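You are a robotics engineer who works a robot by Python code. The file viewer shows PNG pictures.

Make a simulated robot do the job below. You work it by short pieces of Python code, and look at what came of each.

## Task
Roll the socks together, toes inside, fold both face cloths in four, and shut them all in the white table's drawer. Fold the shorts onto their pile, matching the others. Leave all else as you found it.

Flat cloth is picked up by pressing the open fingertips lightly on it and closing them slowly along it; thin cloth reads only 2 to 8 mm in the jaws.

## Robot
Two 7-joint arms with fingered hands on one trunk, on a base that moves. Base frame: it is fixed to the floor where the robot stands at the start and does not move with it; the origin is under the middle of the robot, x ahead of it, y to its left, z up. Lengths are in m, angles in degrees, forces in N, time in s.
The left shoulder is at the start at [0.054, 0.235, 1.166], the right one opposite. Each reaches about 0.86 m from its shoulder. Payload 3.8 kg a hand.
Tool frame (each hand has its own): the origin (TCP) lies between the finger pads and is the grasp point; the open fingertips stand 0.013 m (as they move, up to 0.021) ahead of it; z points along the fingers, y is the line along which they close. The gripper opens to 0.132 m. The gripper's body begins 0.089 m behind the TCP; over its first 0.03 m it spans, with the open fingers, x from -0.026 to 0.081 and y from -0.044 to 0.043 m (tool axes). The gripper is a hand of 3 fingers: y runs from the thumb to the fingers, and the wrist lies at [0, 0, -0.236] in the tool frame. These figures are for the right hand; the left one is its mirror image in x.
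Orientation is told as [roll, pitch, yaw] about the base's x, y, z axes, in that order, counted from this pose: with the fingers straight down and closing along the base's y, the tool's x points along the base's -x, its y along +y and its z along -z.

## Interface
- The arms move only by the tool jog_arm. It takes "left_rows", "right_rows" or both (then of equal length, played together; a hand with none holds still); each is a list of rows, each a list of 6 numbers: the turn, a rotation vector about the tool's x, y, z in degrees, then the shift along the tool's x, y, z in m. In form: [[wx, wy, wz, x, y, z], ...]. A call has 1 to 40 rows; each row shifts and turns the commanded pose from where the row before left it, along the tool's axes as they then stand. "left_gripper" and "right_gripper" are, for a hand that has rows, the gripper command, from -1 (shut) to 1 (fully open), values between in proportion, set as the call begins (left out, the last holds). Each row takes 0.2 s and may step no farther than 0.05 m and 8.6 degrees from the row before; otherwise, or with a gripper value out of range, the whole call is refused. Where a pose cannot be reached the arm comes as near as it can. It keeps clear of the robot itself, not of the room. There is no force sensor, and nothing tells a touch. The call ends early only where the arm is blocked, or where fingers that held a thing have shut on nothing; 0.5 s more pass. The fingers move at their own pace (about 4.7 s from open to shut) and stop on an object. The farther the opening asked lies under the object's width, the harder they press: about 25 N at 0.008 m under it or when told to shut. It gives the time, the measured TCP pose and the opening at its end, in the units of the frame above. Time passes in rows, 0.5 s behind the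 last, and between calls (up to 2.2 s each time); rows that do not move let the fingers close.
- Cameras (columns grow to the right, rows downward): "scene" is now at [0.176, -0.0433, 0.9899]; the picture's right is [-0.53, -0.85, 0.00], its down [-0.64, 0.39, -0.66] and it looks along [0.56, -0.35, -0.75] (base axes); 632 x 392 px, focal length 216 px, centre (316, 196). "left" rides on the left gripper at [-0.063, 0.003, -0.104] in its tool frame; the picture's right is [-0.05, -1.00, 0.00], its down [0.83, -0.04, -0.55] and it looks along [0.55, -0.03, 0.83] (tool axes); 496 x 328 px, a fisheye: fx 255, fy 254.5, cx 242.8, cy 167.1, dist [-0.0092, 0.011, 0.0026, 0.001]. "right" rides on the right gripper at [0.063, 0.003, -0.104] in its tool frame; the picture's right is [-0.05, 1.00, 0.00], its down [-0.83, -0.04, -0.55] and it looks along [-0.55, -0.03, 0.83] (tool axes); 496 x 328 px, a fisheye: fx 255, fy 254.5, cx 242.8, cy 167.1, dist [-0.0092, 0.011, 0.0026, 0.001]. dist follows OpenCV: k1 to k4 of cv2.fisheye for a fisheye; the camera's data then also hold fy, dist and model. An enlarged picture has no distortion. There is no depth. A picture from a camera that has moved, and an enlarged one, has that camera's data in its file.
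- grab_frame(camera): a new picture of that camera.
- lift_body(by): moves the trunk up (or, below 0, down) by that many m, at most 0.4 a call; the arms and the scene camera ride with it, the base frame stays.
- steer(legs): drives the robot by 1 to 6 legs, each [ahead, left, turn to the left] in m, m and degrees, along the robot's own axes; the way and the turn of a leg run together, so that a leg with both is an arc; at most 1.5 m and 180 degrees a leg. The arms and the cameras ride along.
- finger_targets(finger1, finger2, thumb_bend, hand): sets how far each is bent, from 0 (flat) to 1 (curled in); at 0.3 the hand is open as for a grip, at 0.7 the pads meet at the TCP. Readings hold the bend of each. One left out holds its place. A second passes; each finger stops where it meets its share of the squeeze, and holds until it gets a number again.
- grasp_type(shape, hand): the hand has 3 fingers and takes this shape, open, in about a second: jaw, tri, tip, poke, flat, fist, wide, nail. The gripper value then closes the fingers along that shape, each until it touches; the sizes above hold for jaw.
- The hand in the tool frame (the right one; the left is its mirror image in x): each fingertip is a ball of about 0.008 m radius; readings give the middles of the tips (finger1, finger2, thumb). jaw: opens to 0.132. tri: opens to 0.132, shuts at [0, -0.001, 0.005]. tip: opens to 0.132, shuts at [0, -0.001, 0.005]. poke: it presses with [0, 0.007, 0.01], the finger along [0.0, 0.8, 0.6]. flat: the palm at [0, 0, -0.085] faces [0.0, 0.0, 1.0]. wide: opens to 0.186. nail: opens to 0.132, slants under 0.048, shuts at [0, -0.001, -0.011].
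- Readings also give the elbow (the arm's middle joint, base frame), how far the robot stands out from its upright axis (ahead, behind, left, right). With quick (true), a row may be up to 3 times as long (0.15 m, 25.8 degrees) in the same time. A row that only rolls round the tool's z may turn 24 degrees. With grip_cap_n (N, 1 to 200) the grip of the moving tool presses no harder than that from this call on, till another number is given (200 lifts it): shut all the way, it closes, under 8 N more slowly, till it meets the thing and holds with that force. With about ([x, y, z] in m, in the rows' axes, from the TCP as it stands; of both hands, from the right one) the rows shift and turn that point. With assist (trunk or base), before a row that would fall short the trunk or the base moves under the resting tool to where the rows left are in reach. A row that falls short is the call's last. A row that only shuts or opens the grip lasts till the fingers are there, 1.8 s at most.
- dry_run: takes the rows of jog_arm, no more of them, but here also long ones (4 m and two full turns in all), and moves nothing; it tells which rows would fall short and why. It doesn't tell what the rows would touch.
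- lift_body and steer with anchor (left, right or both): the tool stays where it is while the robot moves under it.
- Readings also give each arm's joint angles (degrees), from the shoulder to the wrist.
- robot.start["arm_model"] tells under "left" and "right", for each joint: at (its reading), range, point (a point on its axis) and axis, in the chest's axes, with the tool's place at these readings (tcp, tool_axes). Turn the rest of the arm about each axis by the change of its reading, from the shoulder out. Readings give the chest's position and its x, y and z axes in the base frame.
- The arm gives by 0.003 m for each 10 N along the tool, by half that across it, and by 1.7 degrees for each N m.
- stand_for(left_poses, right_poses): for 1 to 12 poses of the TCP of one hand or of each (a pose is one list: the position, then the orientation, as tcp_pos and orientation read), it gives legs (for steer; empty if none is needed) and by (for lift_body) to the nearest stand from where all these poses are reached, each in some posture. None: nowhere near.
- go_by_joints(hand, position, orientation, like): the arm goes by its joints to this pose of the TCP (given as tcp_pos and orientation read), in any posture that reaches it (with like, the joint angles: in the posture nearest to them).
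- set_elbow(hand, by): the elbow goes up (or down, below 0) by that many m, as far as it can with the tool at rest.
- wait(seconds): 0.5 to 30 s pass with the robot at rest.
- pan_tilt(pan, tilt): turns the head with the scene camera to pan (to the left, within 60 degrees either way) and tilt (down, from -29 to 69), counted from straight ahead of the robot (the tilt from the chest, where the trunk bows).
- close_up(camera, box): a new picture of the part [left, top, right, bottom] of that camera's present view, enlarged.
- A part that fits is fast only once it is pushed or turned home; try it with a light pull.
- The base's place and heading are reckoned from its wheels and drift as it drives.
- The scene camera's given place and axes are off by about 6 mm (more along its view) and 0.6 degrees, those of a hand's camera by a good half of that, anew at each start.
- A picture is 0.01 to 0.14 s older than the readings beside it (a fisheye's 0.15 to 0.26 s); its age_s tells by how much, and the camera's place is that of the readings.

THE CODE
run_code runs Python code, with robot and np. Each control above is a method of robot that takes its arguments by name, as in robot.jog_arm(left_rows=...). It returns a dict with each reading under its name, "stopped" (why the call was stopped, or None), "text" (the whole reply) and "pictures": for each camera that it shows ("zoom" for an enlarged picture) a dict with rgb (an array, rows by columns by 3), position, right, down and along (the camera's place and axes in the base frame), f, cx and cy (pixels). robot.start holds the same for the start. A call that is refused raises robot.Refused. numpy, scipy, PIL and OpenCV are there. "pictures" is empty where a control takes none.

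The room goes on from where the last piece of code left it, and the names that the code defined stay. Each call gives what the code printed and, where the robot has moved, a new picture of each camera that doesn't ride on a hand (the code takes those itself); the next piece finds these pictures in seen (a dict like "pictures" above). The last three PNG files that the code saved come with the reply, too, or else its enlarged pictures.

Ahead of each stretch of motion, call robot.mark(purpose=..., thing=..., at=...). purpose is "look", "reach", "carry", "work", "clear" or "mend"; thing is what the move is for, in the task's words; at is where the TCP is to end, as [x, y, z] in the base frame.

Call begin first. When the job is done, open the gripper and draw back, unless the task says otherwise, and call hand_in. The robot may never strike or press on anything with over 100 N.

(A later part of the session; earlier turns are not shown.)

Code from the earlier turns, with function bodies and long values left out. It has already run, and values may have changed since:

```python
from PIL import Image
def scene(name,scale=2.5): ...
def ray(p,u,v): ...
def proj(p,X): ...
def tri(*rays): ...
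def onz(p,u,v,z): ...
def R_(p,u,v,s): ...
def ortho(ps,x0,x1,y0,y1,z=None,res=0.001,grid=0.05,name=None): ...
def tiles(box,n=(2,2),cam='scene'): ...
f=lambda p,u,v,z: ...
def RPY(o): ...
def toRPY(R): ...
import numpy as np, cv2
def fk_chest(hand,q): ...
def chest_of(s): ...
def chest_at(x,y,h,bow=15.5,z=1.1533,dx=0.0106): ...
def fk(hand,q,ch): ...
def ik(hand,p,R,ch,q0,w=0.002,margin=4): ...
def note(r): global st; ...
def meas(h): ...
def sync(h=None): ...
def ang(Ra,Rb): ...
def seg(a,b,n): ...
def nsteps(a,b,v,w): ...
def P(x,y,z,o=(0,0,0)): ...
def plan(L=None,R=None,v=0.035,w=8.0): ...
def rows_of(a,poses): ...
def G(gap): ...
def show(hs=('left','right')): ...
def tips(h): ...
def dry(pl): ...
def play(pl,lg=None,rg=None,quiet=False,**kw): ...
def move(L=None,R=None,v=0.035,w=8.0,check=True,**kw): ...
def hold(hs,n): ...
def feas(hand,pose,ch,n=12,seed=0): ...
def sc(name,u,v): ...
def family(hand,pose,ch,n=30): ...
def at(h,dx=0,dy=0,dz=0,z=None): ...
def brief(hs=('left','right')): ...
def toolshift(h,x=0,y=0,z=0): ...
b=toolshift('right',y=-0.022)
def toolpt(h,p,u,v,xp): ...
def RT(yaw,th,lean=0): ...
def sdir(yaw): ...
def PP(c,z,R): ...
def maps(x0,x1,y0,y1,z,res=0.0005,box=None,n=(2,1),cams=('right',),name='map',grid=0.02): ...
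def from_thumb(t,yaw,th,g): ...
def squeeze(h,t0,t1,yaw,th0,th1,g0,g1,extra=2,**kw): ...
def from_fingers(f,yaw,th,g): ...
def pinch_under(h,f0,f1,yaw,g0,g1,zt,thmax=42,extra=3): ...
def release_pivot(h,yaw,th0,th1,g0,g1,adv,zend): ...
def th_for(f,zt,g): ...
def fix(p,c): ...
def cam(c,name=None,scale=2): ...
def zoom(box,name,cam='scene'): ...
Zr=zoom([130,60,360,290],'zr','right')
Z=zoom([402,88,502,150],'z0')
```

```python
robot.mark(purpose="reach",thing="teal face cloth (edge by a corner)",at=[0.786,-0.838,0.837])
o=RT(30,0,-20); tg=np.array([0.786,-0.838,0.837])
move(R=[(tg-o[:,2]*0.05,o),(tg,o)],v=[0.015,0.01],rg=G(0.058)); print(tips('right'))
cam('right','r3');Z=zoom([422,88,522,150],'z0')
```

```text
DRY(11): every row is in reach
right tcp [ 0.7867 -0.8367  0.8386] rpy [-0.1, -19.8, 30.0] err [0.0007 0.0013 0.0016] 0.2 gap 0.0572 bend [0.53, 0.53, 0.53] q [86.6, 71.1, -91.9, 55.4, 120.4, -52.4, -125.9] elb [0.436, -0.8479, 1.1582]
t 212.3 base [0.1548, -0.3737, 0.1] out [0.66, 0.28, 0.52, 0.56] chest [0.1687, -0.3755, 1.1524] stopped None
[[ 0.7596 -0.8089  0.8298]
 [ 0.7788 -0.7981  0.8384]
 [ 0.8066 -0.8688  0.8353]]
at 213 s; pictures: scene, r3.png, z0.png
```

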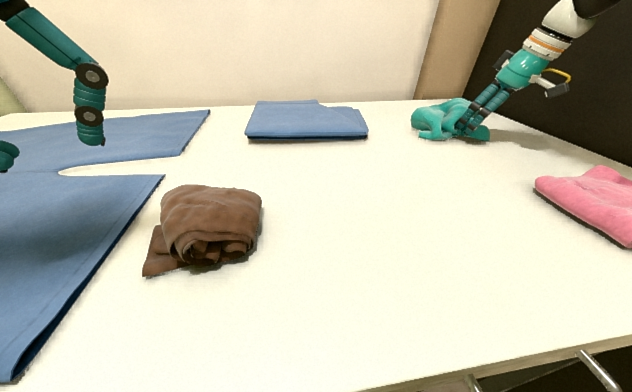

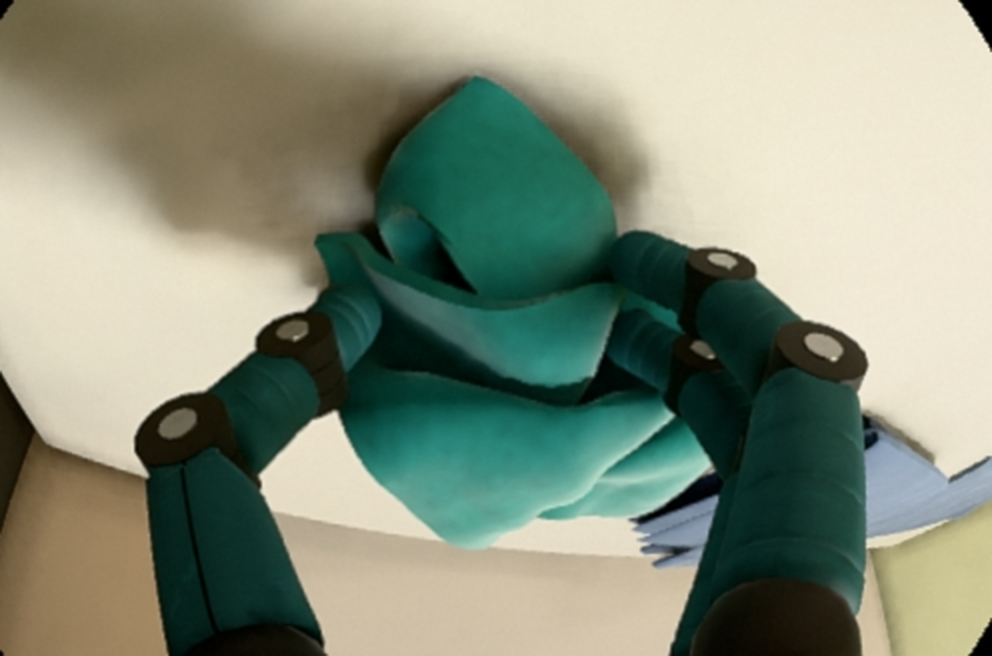

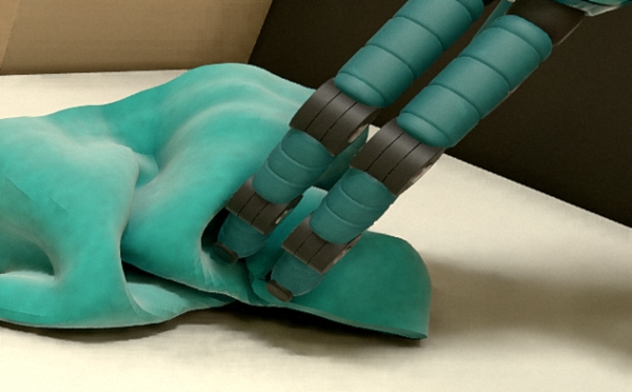

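```python
pl=plan(R=[toolshift('right',x=-0.004,z=0.003)],v=0.001); pl['right']+=[pl['right'][-1]]*7
play(pl,rg=-1,quiet=True); brief(('right',))
robot.mark(purpose="carry",thing="teal face cloth (shake out)",at=[0.62,-0.64,1.12])
move(R=[P(0.765,-0.835,0.89,RT(30,0,-20)),P(0.73,-0.80,0.97,RT(30,0,-22))],v=0.018)
cam('right','r3');Z=zoom([380,20,580,144],'z0')
```

```text
right z 0.8369 err [0.001  0.0007 0.0014] gap 0.0 tipsz [0.0063 0.0054 0.0043] tipsy [ 0.0071  0.0101 -0.0145] rpy [-0.2, -19.8, 29.9]
DRY(10): every row is in reach
right tcp [ 0.7305 -0.7991  0.9716] rpy [-0.2, -21.6, 30.4] err [0.0005 0.0009 0.0016] 0.5 gap 0.0011 bend [0.71, 0.7, 0.68] q [100.5, 89.6, -91.6, 84.5, 111.9, -59.0, -108.0] elb [0.3632, -0.8889, 1.2371]
t 218.2 base [0.1547, -0.3737, 0.1] out [0.6, 0.28, 0.52, 0.58] chest [0.1681, -0.3754, 1.153] stopped None
at 219 s; pictures: scene, r3.png, z0.png
```

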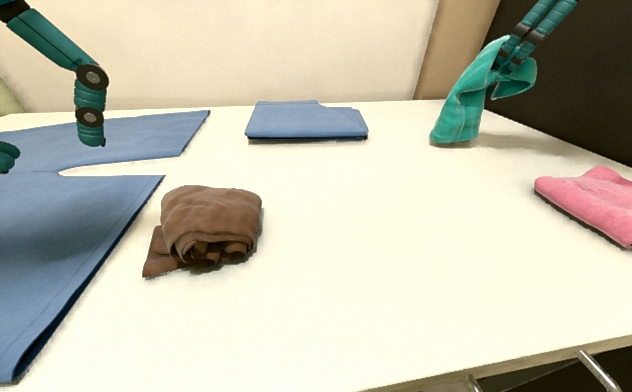

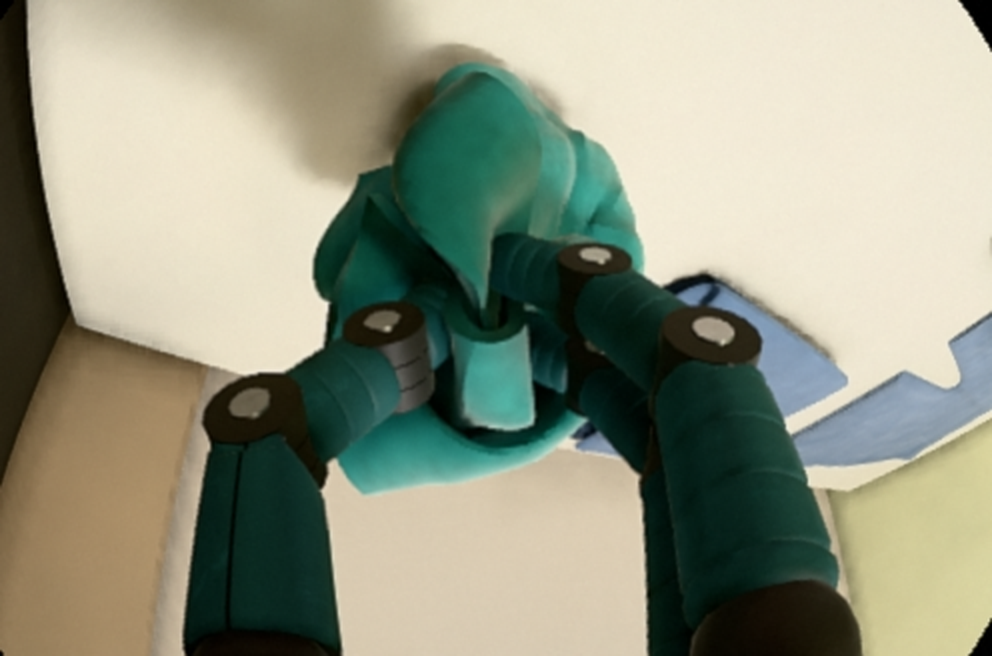

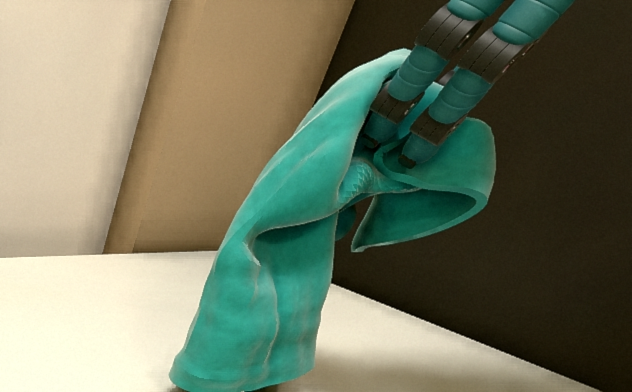

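```python
move(R=[P(0.68,-0.72,1.06,RT(20,0,-15)),P(0.62,-0.62,1.12,RT(10,0,-12))],v=0.03)
r=note(robot.pan_tilt(pan=-18,tilt=18))
cam('right','r3');Z=zoom([230,20,530,300],'z0')
```

```text
DRY(10): every row is in reach
right tcp [ 0.6207 -0.6189  1.1211] rpy [-0.1, -11.7, 10.1] err [0.0007 0.0011 0.0011] 0.3 gap 0.0011 bend [0.71, 0.7, 0.68] q [129.1, 83.6, -88.9, 110.4, 109.9, -86.5, -46.4] elb [0.3779, -0.8499, 1.3131]
t 223.1 base [0.1548, -0.3737, 0.1] out [0.48, 0.28, 0.52, 0.55] chest [0.1686, -0.3755, 1.1526] stopped None
at 225 s; pictures: scene, r3.png, z0.png
```

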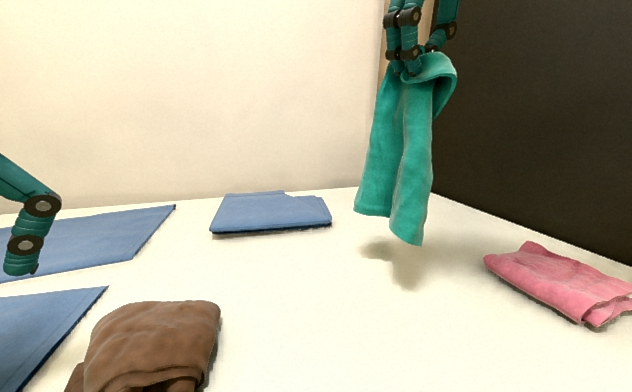

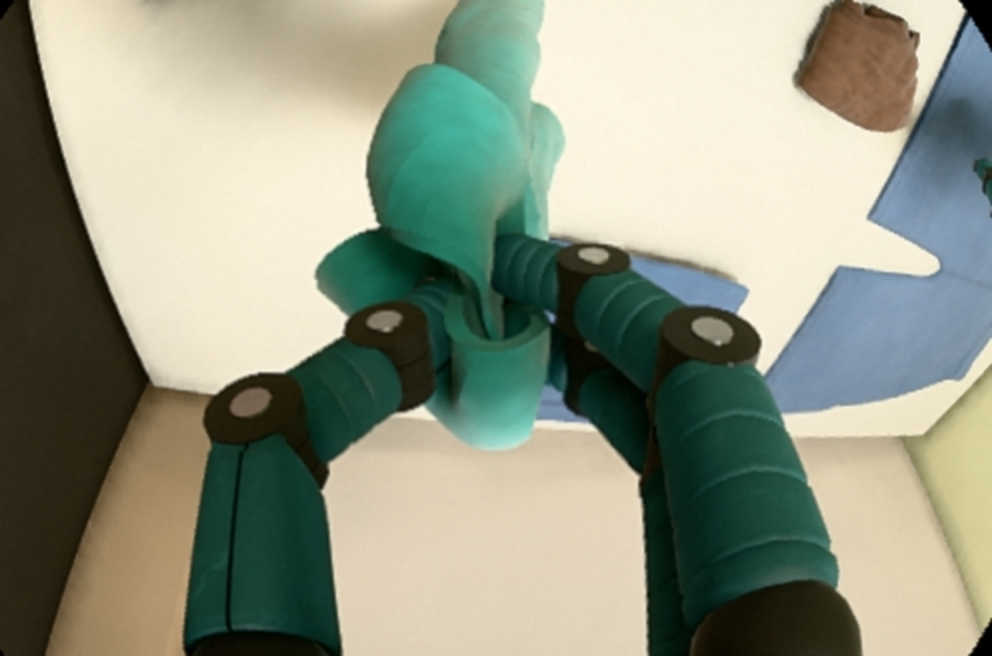

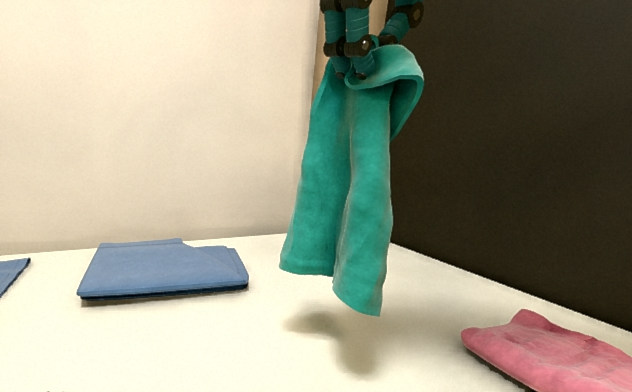

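```python
Za=zoom([335,175,455,250],'za')
Zb=zoom([350,30,490,117],'zb')
Zc=zoom([140,0,300,170],'zc','right')
```

```text
at 228 s; pictures: za.png, zb.png, zc.png
```

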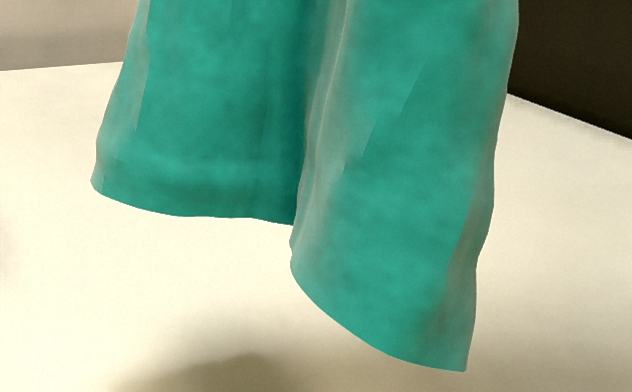

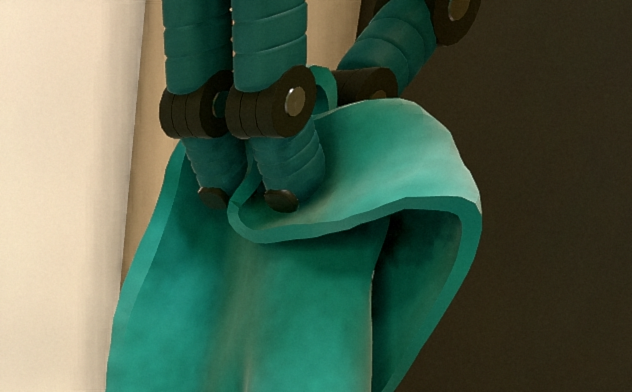

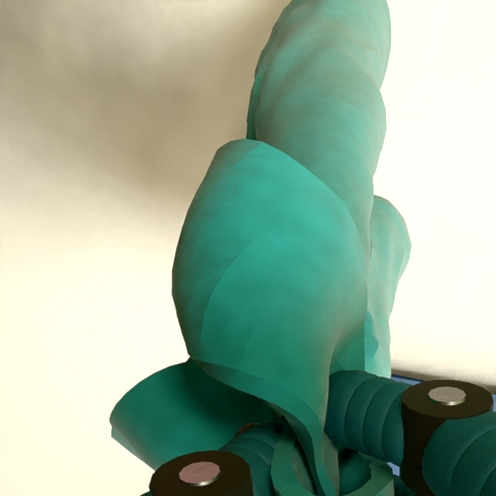

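```python
robot.mark(purpose="reach",thing="teal face cloth (lower corner)",at=[0.62,-0.48,0.95])
move(L=[P(0.58,-0.32,0.95,RT(65,0,30)),P(0.62,-0.48,0.95,RT(90,0,68))],R=[P(0.62,-0.62,1.15,RT(10,0,-15)),P(0.62,-0.62,1.18,RT(10,0,-18))],v=0.03,w=8,lg=G(0.07))
cam('left','l3');Z=zoom([250,0,520,260],'z0')
```

```text
DRY(12): every row is in reach
left tcp [ 0.6216 -0.4797  0.9503] rpy [0.3, 67.9, 90.3] err [0.0016 0.0003 0.0003] 0.2 gap 0.0691 bend [0.49, 0.49, 0.49] q [83.5, 47.9, -75.7, 100.0, -47.5, 22.7, 29.9] elb [0.495, 0.0041, 1.0959]
right tcp [ 0.6213 -0.6189  1.1811] rpy [-0.1, -17.8, 10.3] err [0.0013 0.0011 0.0011] 0.3 gap 0.0011 bend [0.71, 0.7, 0.68] q [133.5, 85.1, -84.2, 108.6, 110.3, -90.1, -46.8] elb [0.3651, -0.852, 1.324]
t 231.0 base [0.1548, -0.3737, 0.1] out [0.54, 0.28, 0.44, 0.55] chest [0.1692, -0.3757, 1.1524] stopped None
at 231 s; pictures: scene, l3.png, z0.png
```

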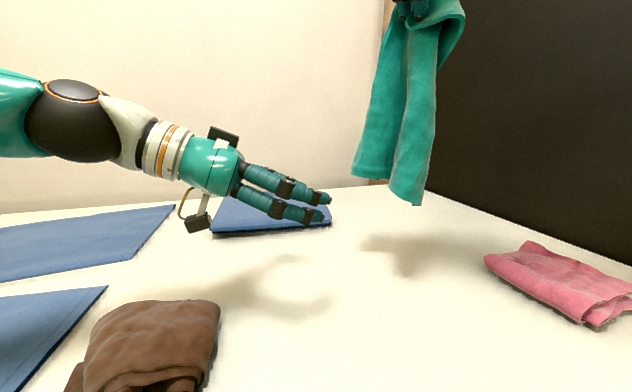

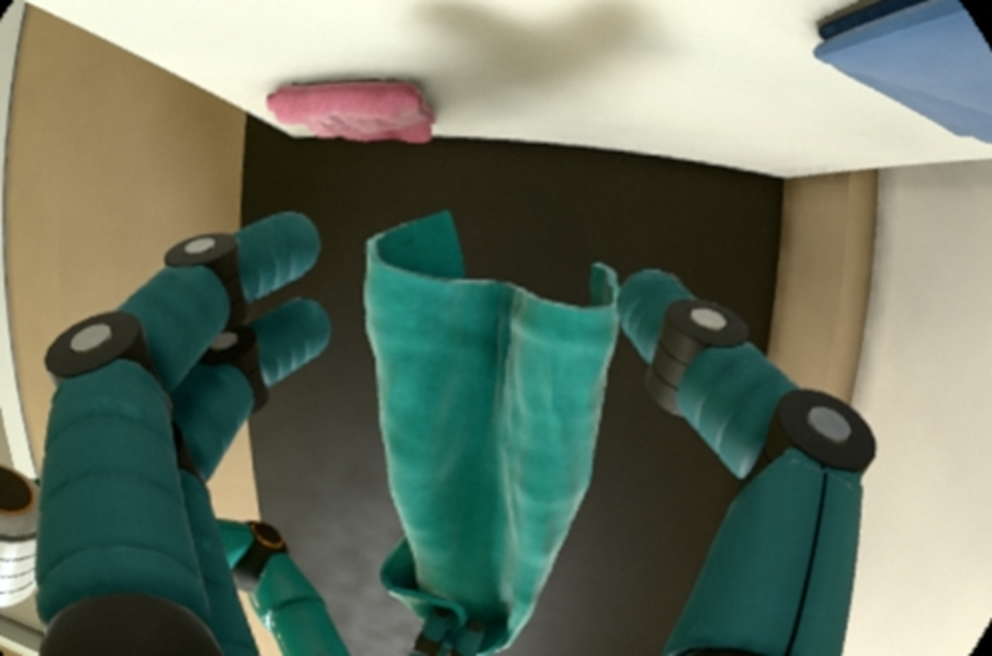

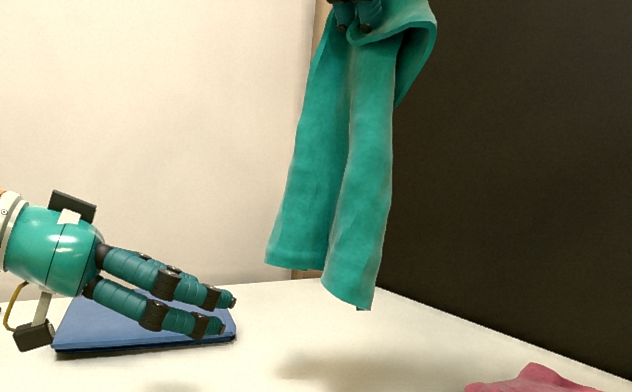

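```python
robot.mark(purpose="work",thing="teal face cloth (lay it out)",at=[0.50,-0.575,0.85])
move(L=[P(0.60,-0.36,0.96,RT(80,0,35)),P(0.60,-0.24,0.95,RT(70,0,0))],R=[P(0.68,-0.59,1.16,RT(45,0,-8)),P(0.74,-0.575,1.11,RT(85,0,0))],v=0.025,w=6)
Z=zoom([230,20,500,300],'z0'); cam('right','r3')
```

```text
DRY(14): every row is in reach
left tcp [ 0.6015 -0.2397  0.95  ] rpy [-0.1, 0.4, 70.1] err [0.0015 0.0003 0.    ] 0.4 gap 0.0691 bend [0.49, 0.49, 0.49] q [122.9, 60.0, -105.1, 110.5, -72.2, 67.2, 48.0] elb [0.471, 0.0089, 1.2919]
right tcp [ 0.7404 -0.5727  1.1104] rpy [0.2, 0.5, 85.4] err [0.0004 0.0023 0.0004] 0.7 gap 0.0008 bend [0.71, 0.71, 0.68] q [120.6, 53.6, -84.0, 64.0, 108.7, -100.0, -138.0] elb [0.4921, -0.7259, 1.2881]
t 234.6 base [0.1548, -0.3737, 0.1] out [0.64, 0.28, 0.46, 0.42] chest [0.1684, -0.3757, 1.1531] stopped None
at 235 s; pictures: scene, z0.png, r3.png
```

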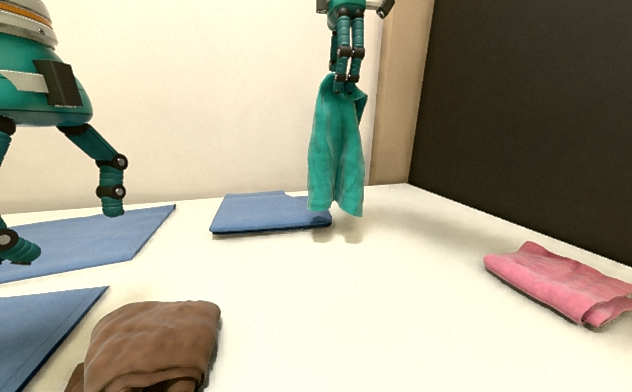

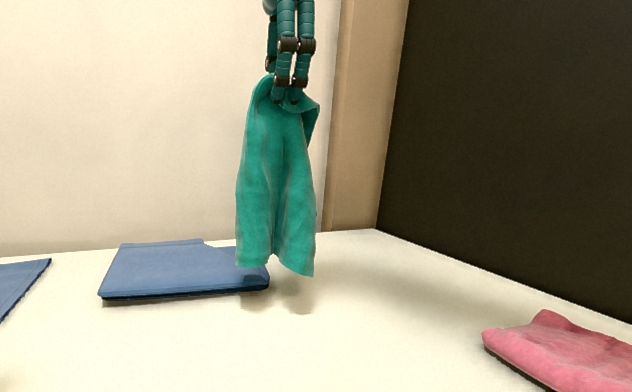

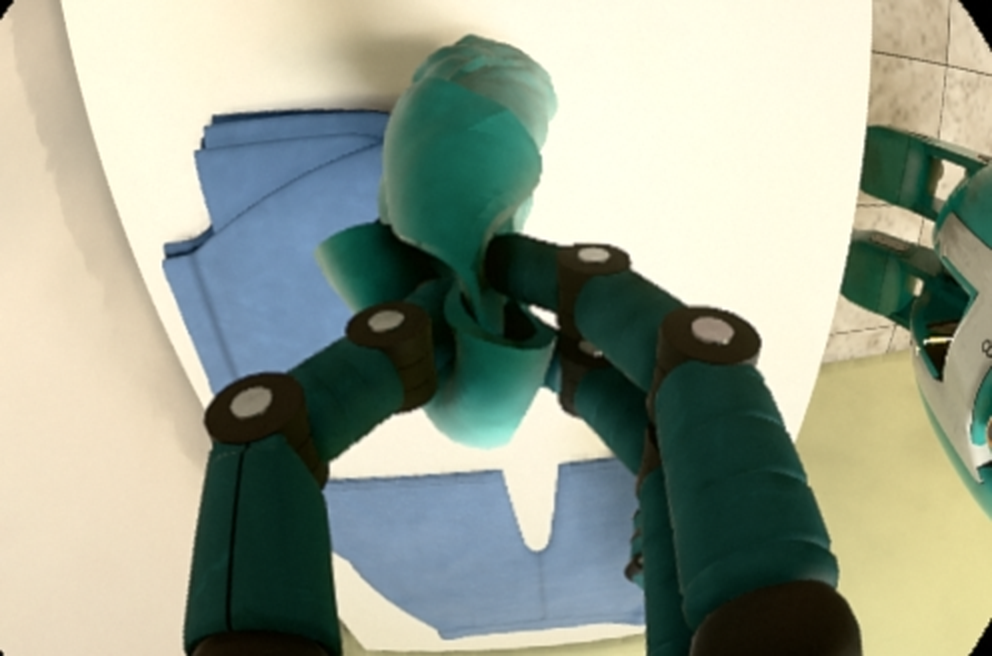

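```python
move(R=[P(0.722,-0.572,1.066,RT(85,0,0)),P(0.64,-0.572,1.01,RT(85,3,0)),P(0.55,-0.572,0.925,RT(85,6,0)),P(0.495,-0.572,0.852,RT(85,6,0))],v=0.02)
r=note(robot.pan_tilt(pan=-18,tilt=38))
Z=zoom([230,60,560,265],'z0'); cam('right','r3')
```

```text
DRY(20): every row is in reach
right tcp [ 0.4952 -0.5712  0.8526] rpy [-5.6, 0.3, 85.2] err [0.0002 0.0008 0.0006] 0.5 gap 0.0008 bend [0.71, 0.71, 0.68] q [97.1, 72.8, -95.9, 139.0, 72.4, -69.4, -84.3] elb [0.4369, -0.843, 1.202]
t 242.1 base [0.1547, -0.3737, 0.1] out [0.52, 0.28, 0.46, 0.54] chest [0.1681, -0.3759, 1.1537] stopped None
at 243 s; pictures: scene, z0.png, r3.png
```

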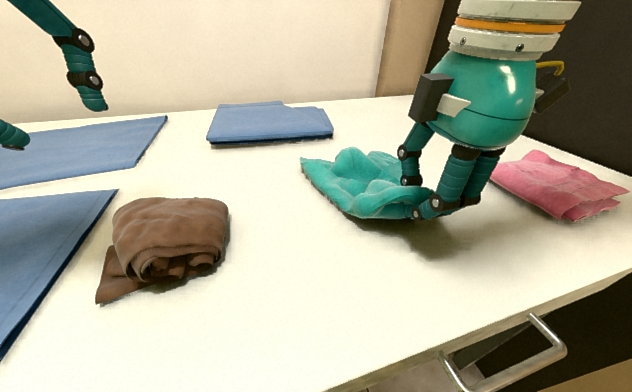

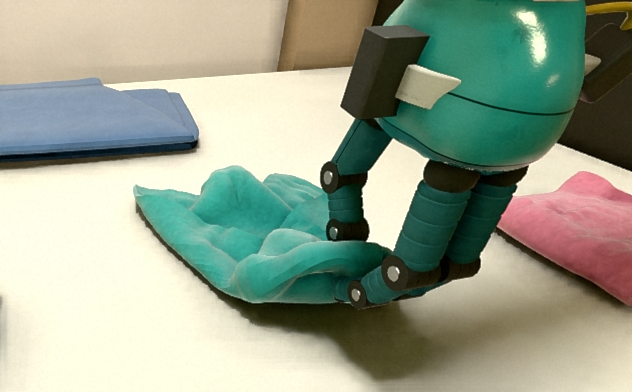

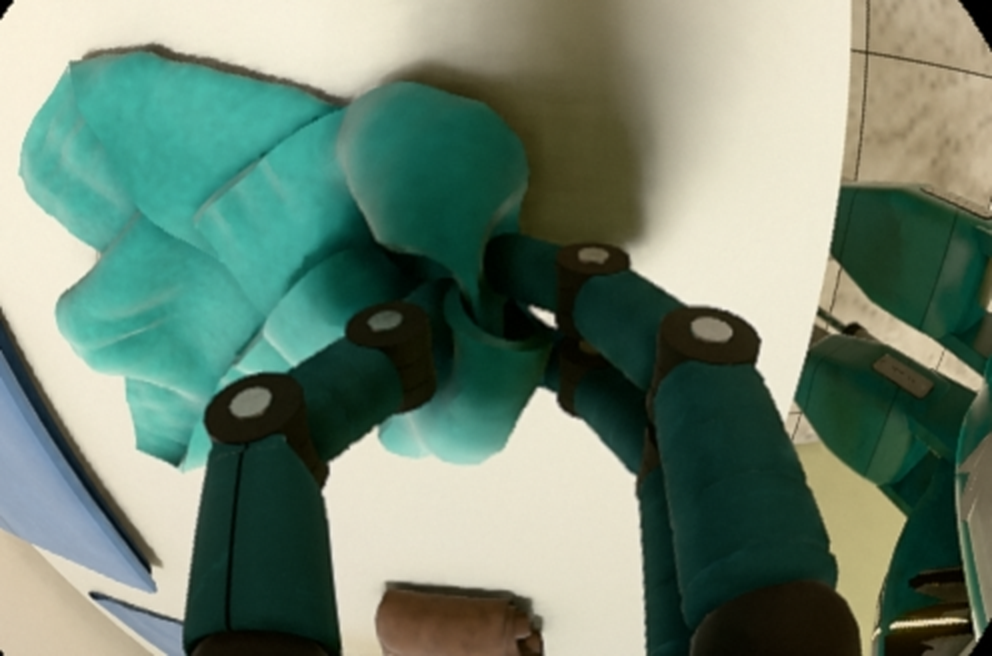

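```python
pl=plan(R=[P(0.492,-0.572,0.846,RT(85,6)),P(0.49,-0.572,0.90,RT(80,3)),P(0.56,-0.60,0.96,RT(40,0)),P(0.58,-0.61,0.97,RT(10,0))],v=[0.0012,0.012,0.025,0.025],w=8)
dry(pl); play(pl,rg=G(0.06))
Z=zoom([260,110,520,272],'z0'); cam('right','r3')
maps(0.40,0.82,-0.78,-0.40,0.815,res=0.0006,cams=('right',))
```

```text
DRY(21): every row is in reach
right tcp [ 0.5806 -0.6086  0.9707] rpy [-0.3, 0.0, 10.2] err [0.0006 0.0014 0.0007] 0.4 gap 0.0602 bend [0.52, 0.52, 0.52] q [110.4, 79.2, -89.7, 118.6, 102.7, -79.0, -39.2] elb [0.4121, -0.8502, 1.258]
t 248.1 base [0.1547, -0.3737, 0.1] out [0.52, 0.28, 0.46, 0.55] chest [0.1684, -0.3759, 1.1533] stopped None
at 248 s; pictures: scene, z0.png, r3.png, map.png
```

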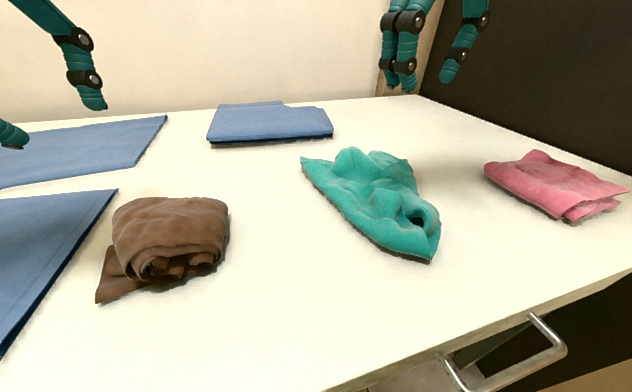

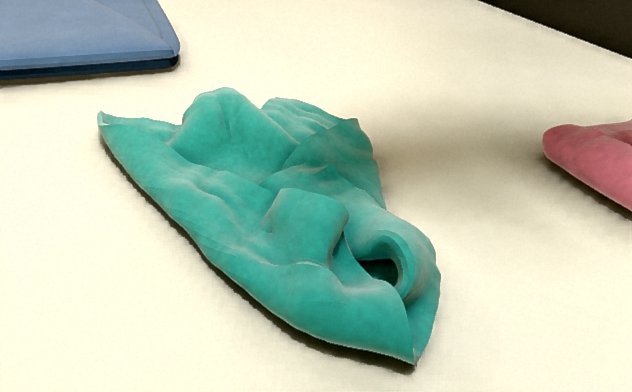

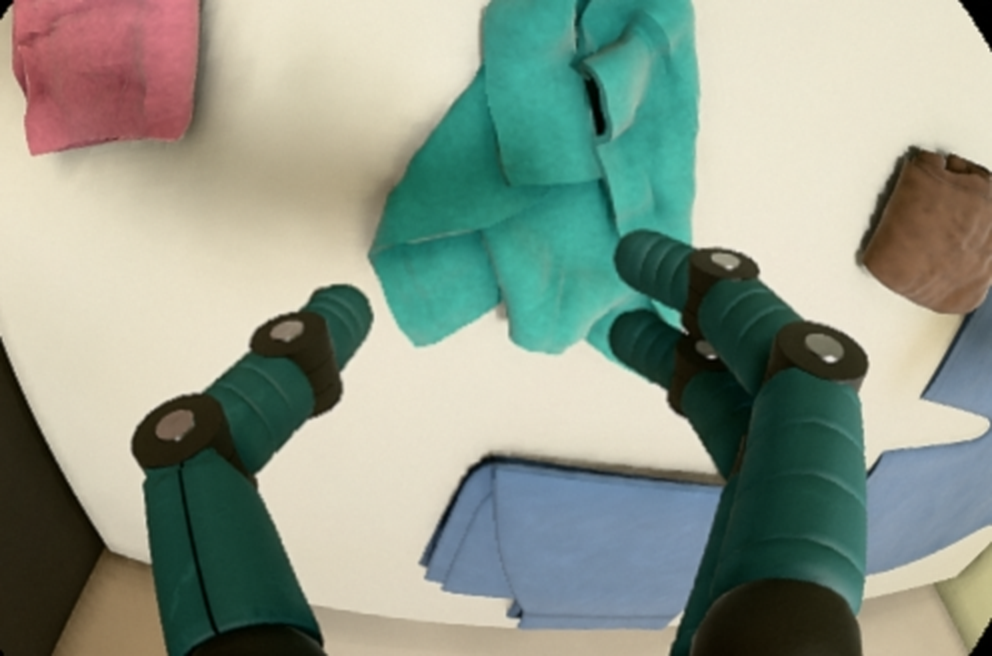

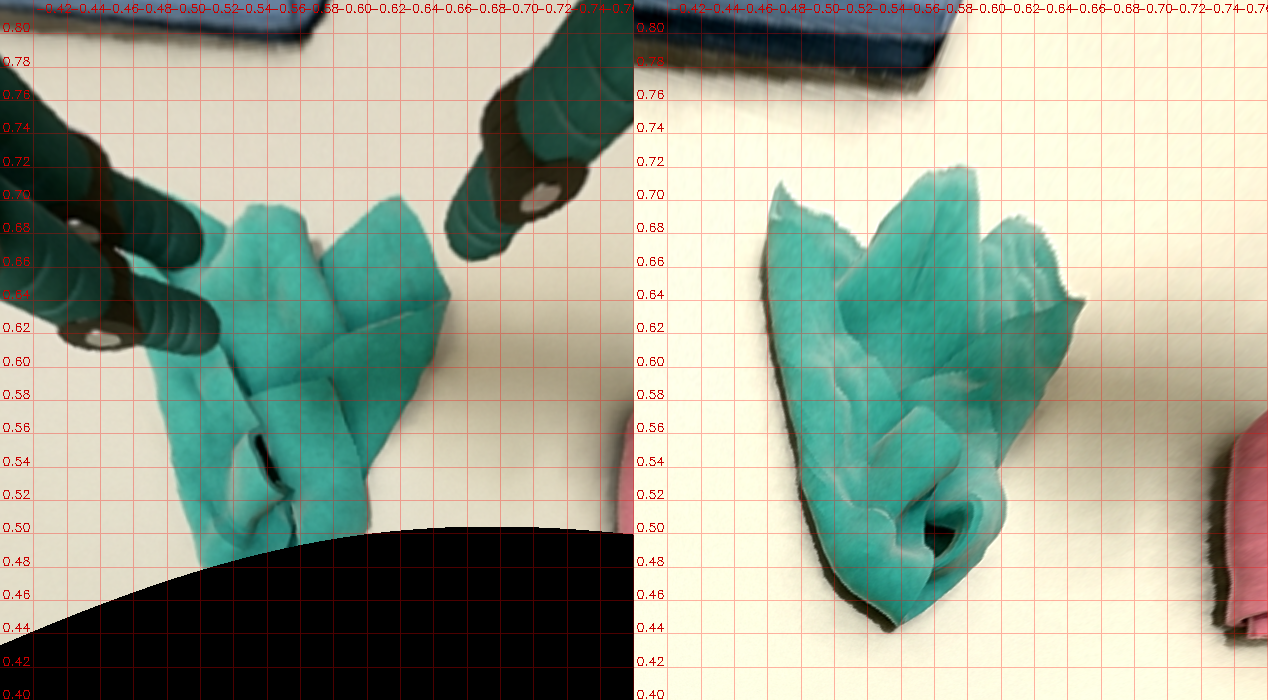

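```python
Zr=zoom([175,0,365,190],'zr','right')
Za=zoom([295,135,425,215],'za')
Zb=zoom([340,180,460,270],'zb')
for n in ('zr','za','zb'):
    im=Image.open(n+'.png'); a=np.array(im.resize((im.width*2,im.height*2),Image.LANCZOS)).astype(np.float32)
    a=a+1.2*(a-cv2.GaussianBlur(a,(0,0),6)); Image.fromarray(np.clip(a,0,255).astype(np.uint8)).save(n+'.png')
```

```text
at 248 s; pictures: zr.png, za.png, zb.png
```

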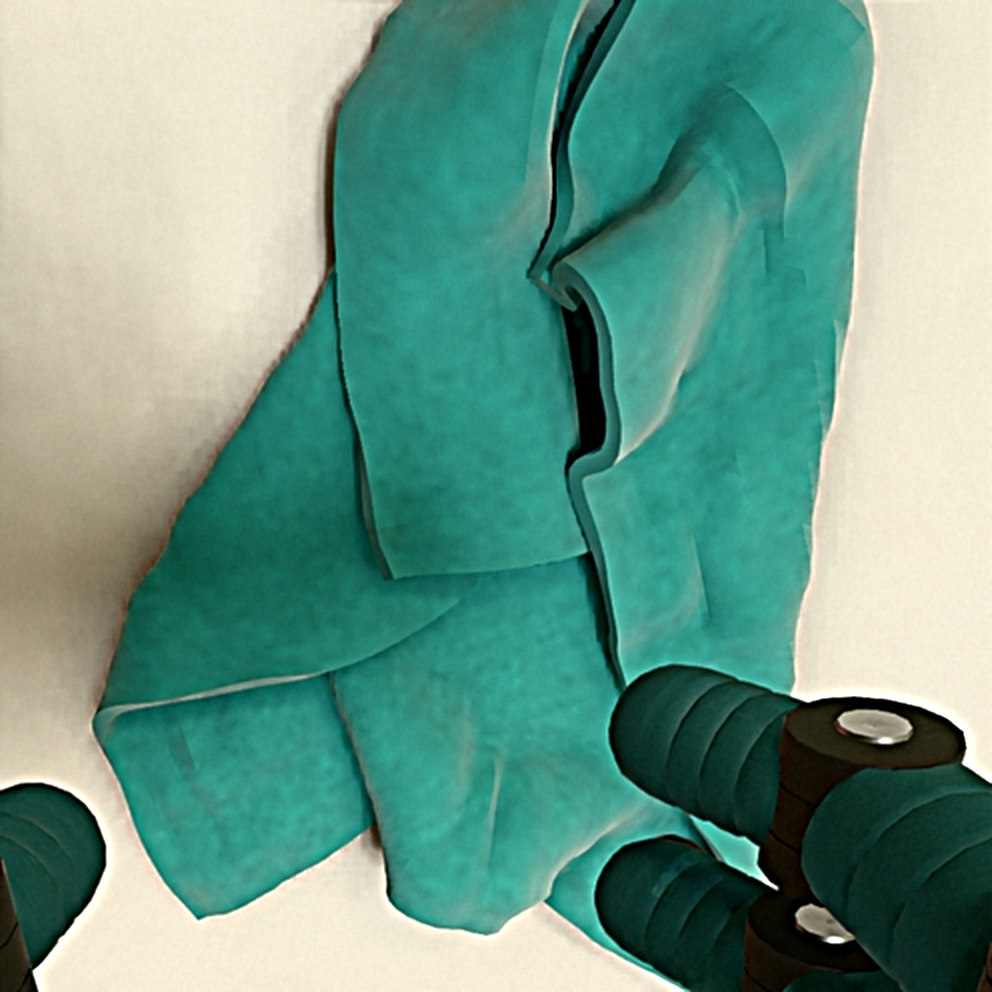

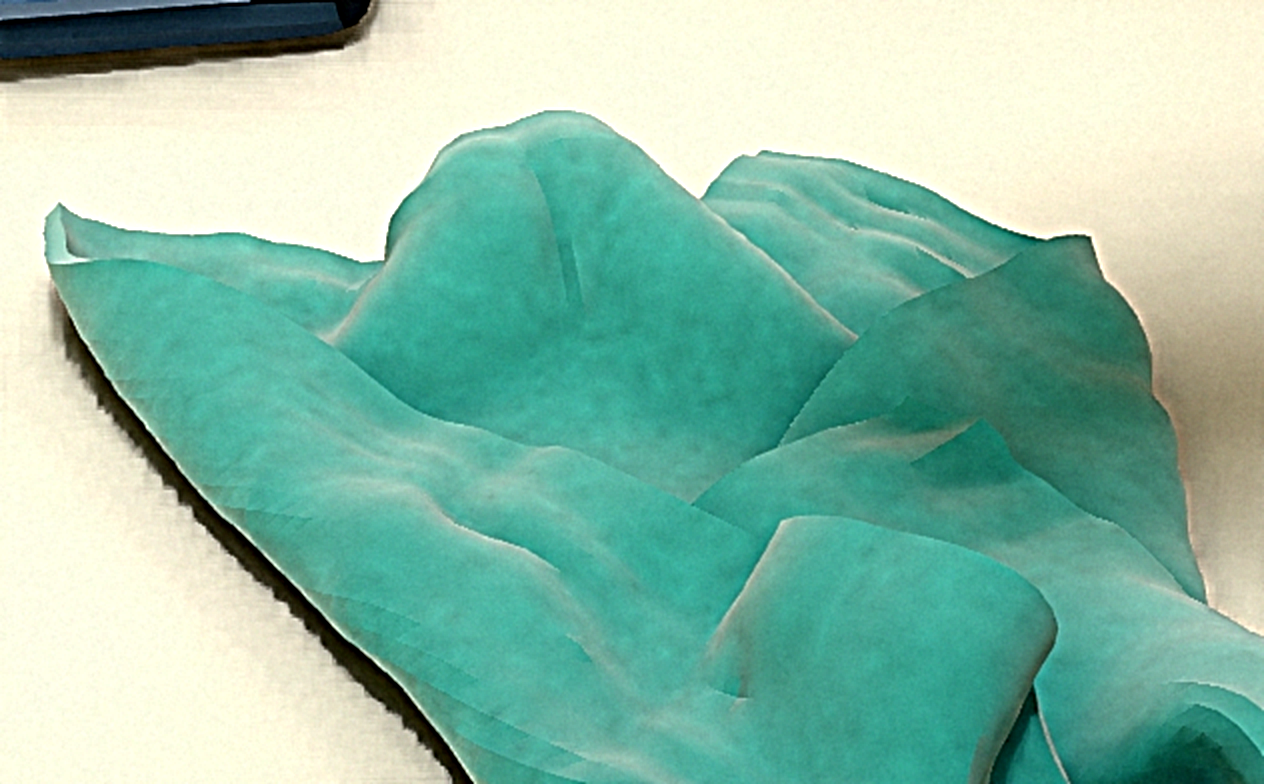

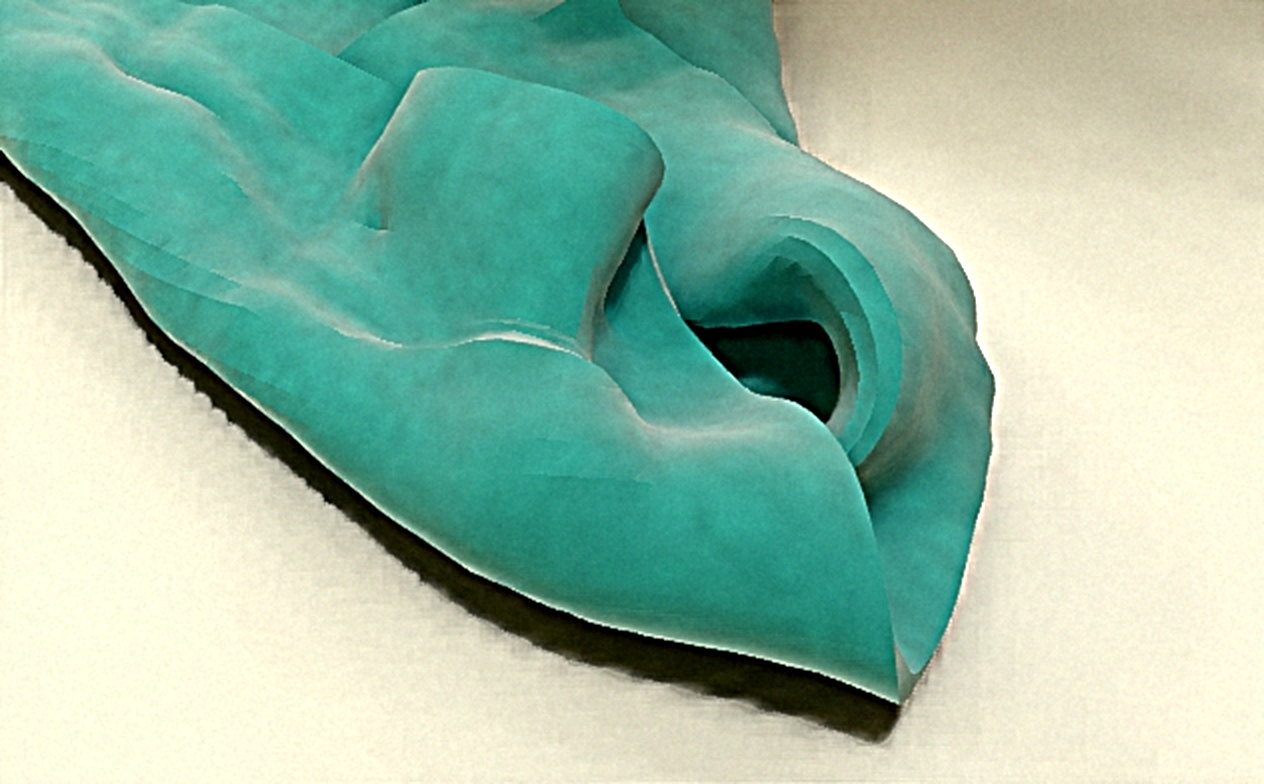

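```python
print('C1',tri(ray(Zr,100,457.5),ray(Za,381,76)),onz(Zr,100,457.5,0.808))
print('C2',tri(ray(Zr,195,288.5),ray(Za,490,210)))
print('C4',onz(Za,30,102,0.82),onz(Za,30,102,0.812),onz(Za,25,131,0.812))
robot.mark(purpose="reach",thing="teal face cloth (far corners)",at=[0.674,-0.629,0.82])
move(L=[P(0.66,-0.42,0.90,RT(60,3,3)),P(0.682,-0.498,0.86,RT(58,4,6))],R=[P(0.65,-0.63,0.90,RT(-35,0)),P(0.674,-0.630,0.855,RT(-52,4,6))],v=0.025,w=7,lg=G(0.03),rg=G(0.03))
cam('left','l3');cam('right','r3')
maps(0.60,0.76,-0.70,-0.44,0.810,res=0.0004,cams=('left','right'))
```

```text
C1 (array([ 0.7067, -0.6392,  0.8071]), [0.0023, 0.0023]) [ 0.7083 -0.6378  0.808 ]
C2 (array([ 0.5855, -0.6011,  0.8252]), [0.0071, 0.0071])
C4 [ 0.7016 -0.4865  0.82  ] [ 0.7167 -0.4901  0.812 ] [ 0.6946 -0.4823  0.812 ]
DRY(12): every row is in reach
left tcp [ 0.6834 -0.4981  0.8601] rpy [-4.0, 6.1, 58.1] err [ 0.0014 -0.0001  0.0001] 0.1 gap 0.03 bend [0.61, 0.61, 0.61] q [111.0, 12.1, -97.0, 54.7, -69.5, 66.2, 29.3] elb [0.5241, -0.228, 1.1751]
right tcp [ 0.674  -0.6292  0.856 ] rpy [-4.2, 6.0, -51.9] err [0.     0.0008 0.001 ] 0.2 gap 0.0311 bend [0.61, 0.61, 0.6] q [99.7, 63.0, -96.3, 85.7, 106.2, -72.4, 1.0] elb [0.475, -0.8009, 1.1951]
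t 251.6 base [0.1547, -0.3737, 0.1] out [0.6, 0.28, 0.31, 0.5] chest [0.1682, -0.3758, 1.1534] stopped None
at 252 s; pictures: scene, l3.png, r3.png, map.png
```

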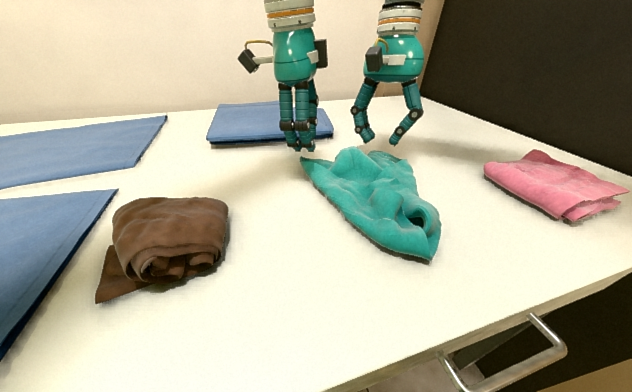

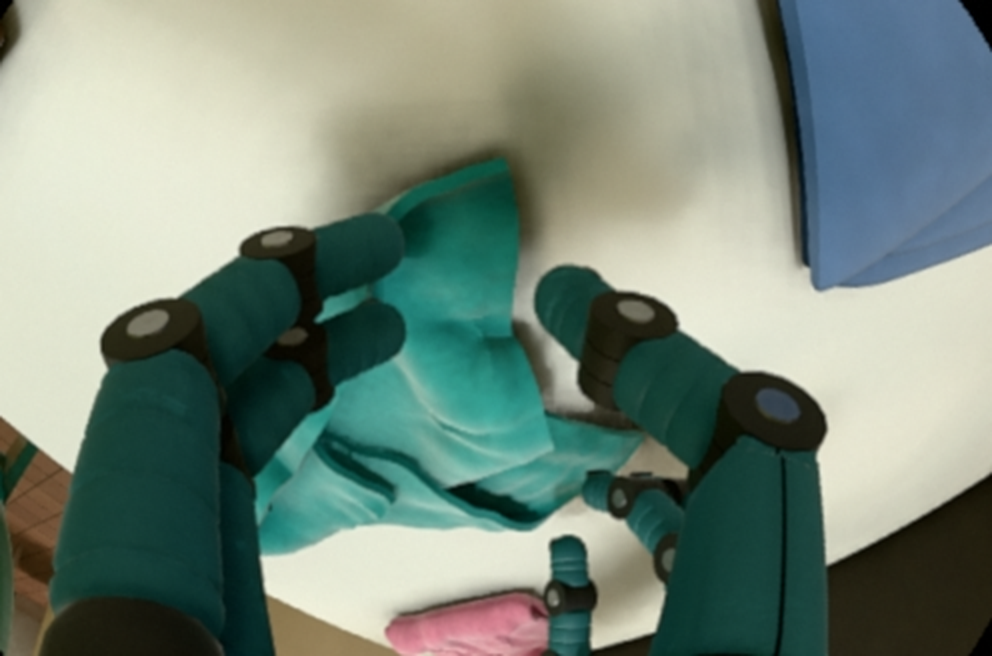

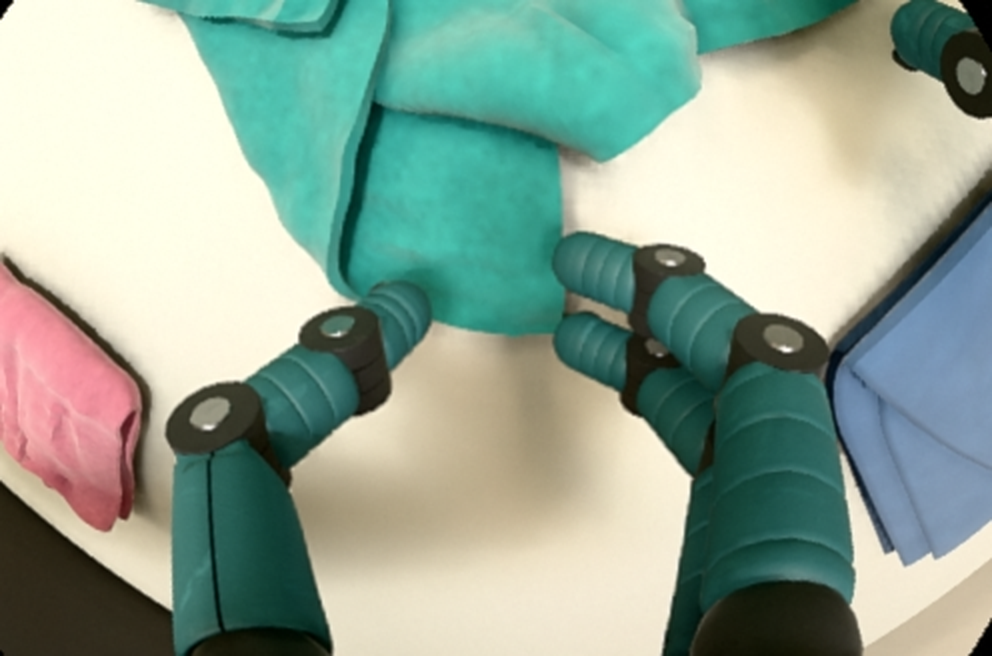

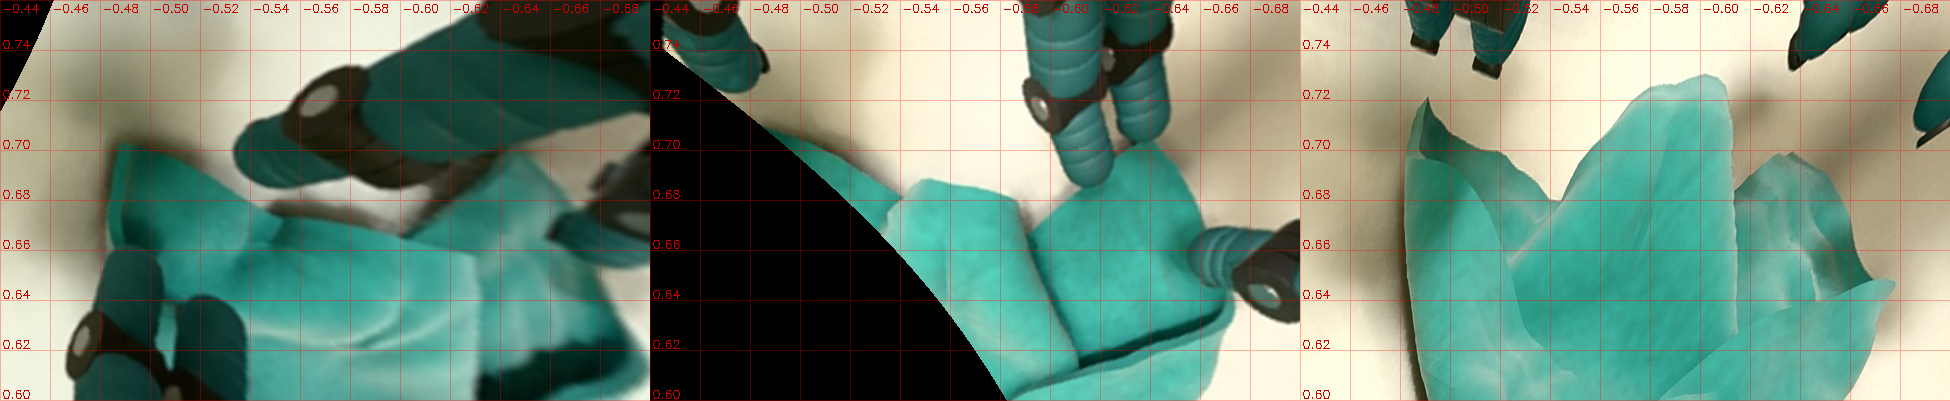

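```python
oL=RT(63,-4,5); oR=RT(-50,4,4)
move(L=[P(0.686,-0.517,0.824,oL),P(0.686,-0.517,0.8145,oL)],R=[P(0.676,-0.627,0.826,oR),P(0.676,-0.627,0.8175,oR)],v=[0.009,0.003],lg=G(0.024),quiet=True); brief()
a=toolshift('left',y=0.008); a[0][2]=0.8142; b=toolshift('right',y=-0.011); b[0][2]=0.817
pl=plan(L=[a],R=[b],v=0.0024)
for h in pl: pl[h]+=[pl[h][-1]]*4
play(pl,lg=-1,rg=-1,quiet=True); brief()
robot.mark(purpose="work",thing="teal face cloth (stretch it out)",at=[0.66,-0.675,1.10])
move(L=[P(0.678,-0.505,0.85,RT(70,0,5)),P(0.67,-0.485,0.90,RT(80,0,5))],R=[P(0.668,-0.640,0.85,RT(-60,0,4)),P(0.665,-0.660,0.90,RT(-75,0,4))],v=0.014,quiet=True)
cam('left','l3');cam('right','r3');Z=zoom([250,60,530,272],'z0')
```

```text
DRY(9): left hand would fall short: row 5 (row 5: the arm is stretched; short by 0.004 m and 1.0 degrees; the last pose is in reach with the trunk moved by -0.05 m; with assist the robot looks for a place from which the rows are in reach)
Traceback (most recent call last):
  File "code89", line 3, in <module>
    move(L=[P(0.686,-0.517,0.824,oL),P(0.686,-0.517,0.8145,oL)],R=[P(0.676,-0.627,0.826,oR),P(0.676,-0.627,0.8175,oR)],v=[0.009,0.003],lg=G(0.024),quiet=True); brief()
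    ~~~~^^^^^^^^^^^^^^^^^^^^^^^^^^^^^^^^^^^^^^^^^^^^^^^^^^^^^^^^^^^^^^^^^^^^^^^^^^^^^^^^^^^^^^^^^^^^^^^^^^^^^^^^^^^^^^^^^^^^^^^^^^^^^^^^^^^^^^^^^^^^^^^^^^^^^^
RuntimeError: not in reach
at 252 s; pictures: scene
```

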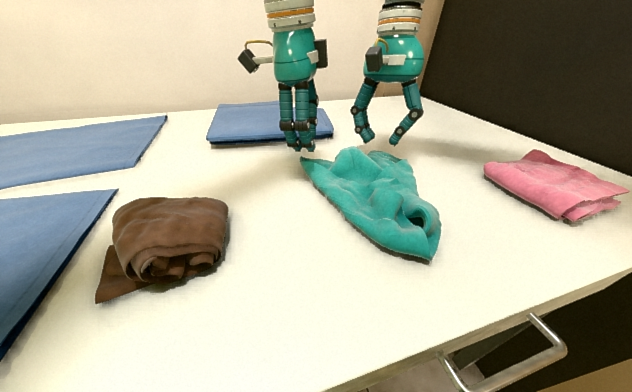

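```python
oL=RT(63,1,5); oR=RT(-50,4,4)
move(L=[P(0.686,-0.517,0.824,oL),P(0.686,-0.517,0.8145,oL)],R=[P(0.676,-0.627,0.826,oR),P(0.676,-0.627,0.8175,oR)],v=[0.009,0.003],lg=G(0.024),quiet=True); brief()
a=toolshift('left',y=0.008); a[0][2]=0.8142; b=toolshift('right',y=-0.011); b[0][2]=0.817
pl=plan(L=[a],R=[b],v=0.0024)
for h in pl: pl[h]+=[pl[h][-1]]*4
play(pl,lg=-1,rg=-1,quiet=True); brief()
robot.mark(purpose="work",thing="teal face cloth (stretch it out)",at=[0.66,-0.675,1.10])
move(L=[P(0.678,-0.505,0.85,RT(70,0,5)),P(0.67,-0.485,0.90,RT(80,0,5))],R=[P(0.668,-0.640,0.85,RT(-60,0,4)),P(0.665,-0.660,0.90,RT(-75,0,4))],v=0.014,quiet=True)
cam('left','l3');cam('right','r3');Z=zoom([250,60,530,272],'z0')
```

```text
DRY(9): every row is in reach
left z 0.8169 err [ 0.0013 -0.0003  0.0024] gap 0.0251 tipsz [0.0041 0.0046 0.0041] tipsy [ 0.0194  0.0199 -0.0206] rpy [-0.8, 5.2, 63.2]
right z 0.8202 err [0.0004 0.0017 0.0027] gap 0.0311 tipsz [0.0041 0.0056 0.0047] tipsy [ 0.0224  0.022  -0.0237] rpy [-4.0, 3.6, -49.9]
left z 0.8158 err [ 0.0012 -0.0008  0.0016] gap 0.0 tipsz [0.0034 0.0054 0.0021] tipsy [-0.0004 -0.0009 -0.0017] rpy [-0.9, 5.2, 63.2]
right z 0.8199 err [-0.0003  0.0017  0.0029] gap 0.0 tipsz [0.0065 0.0047 0.0033] tipsy [ 0.0032  0.0044 -0.01  ] rpy [-4.2, 3.9, -49.9]
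DRY(7): every row is in reach
at 259 s; pictures: scene, l3.png, r3.png, z0.png
```

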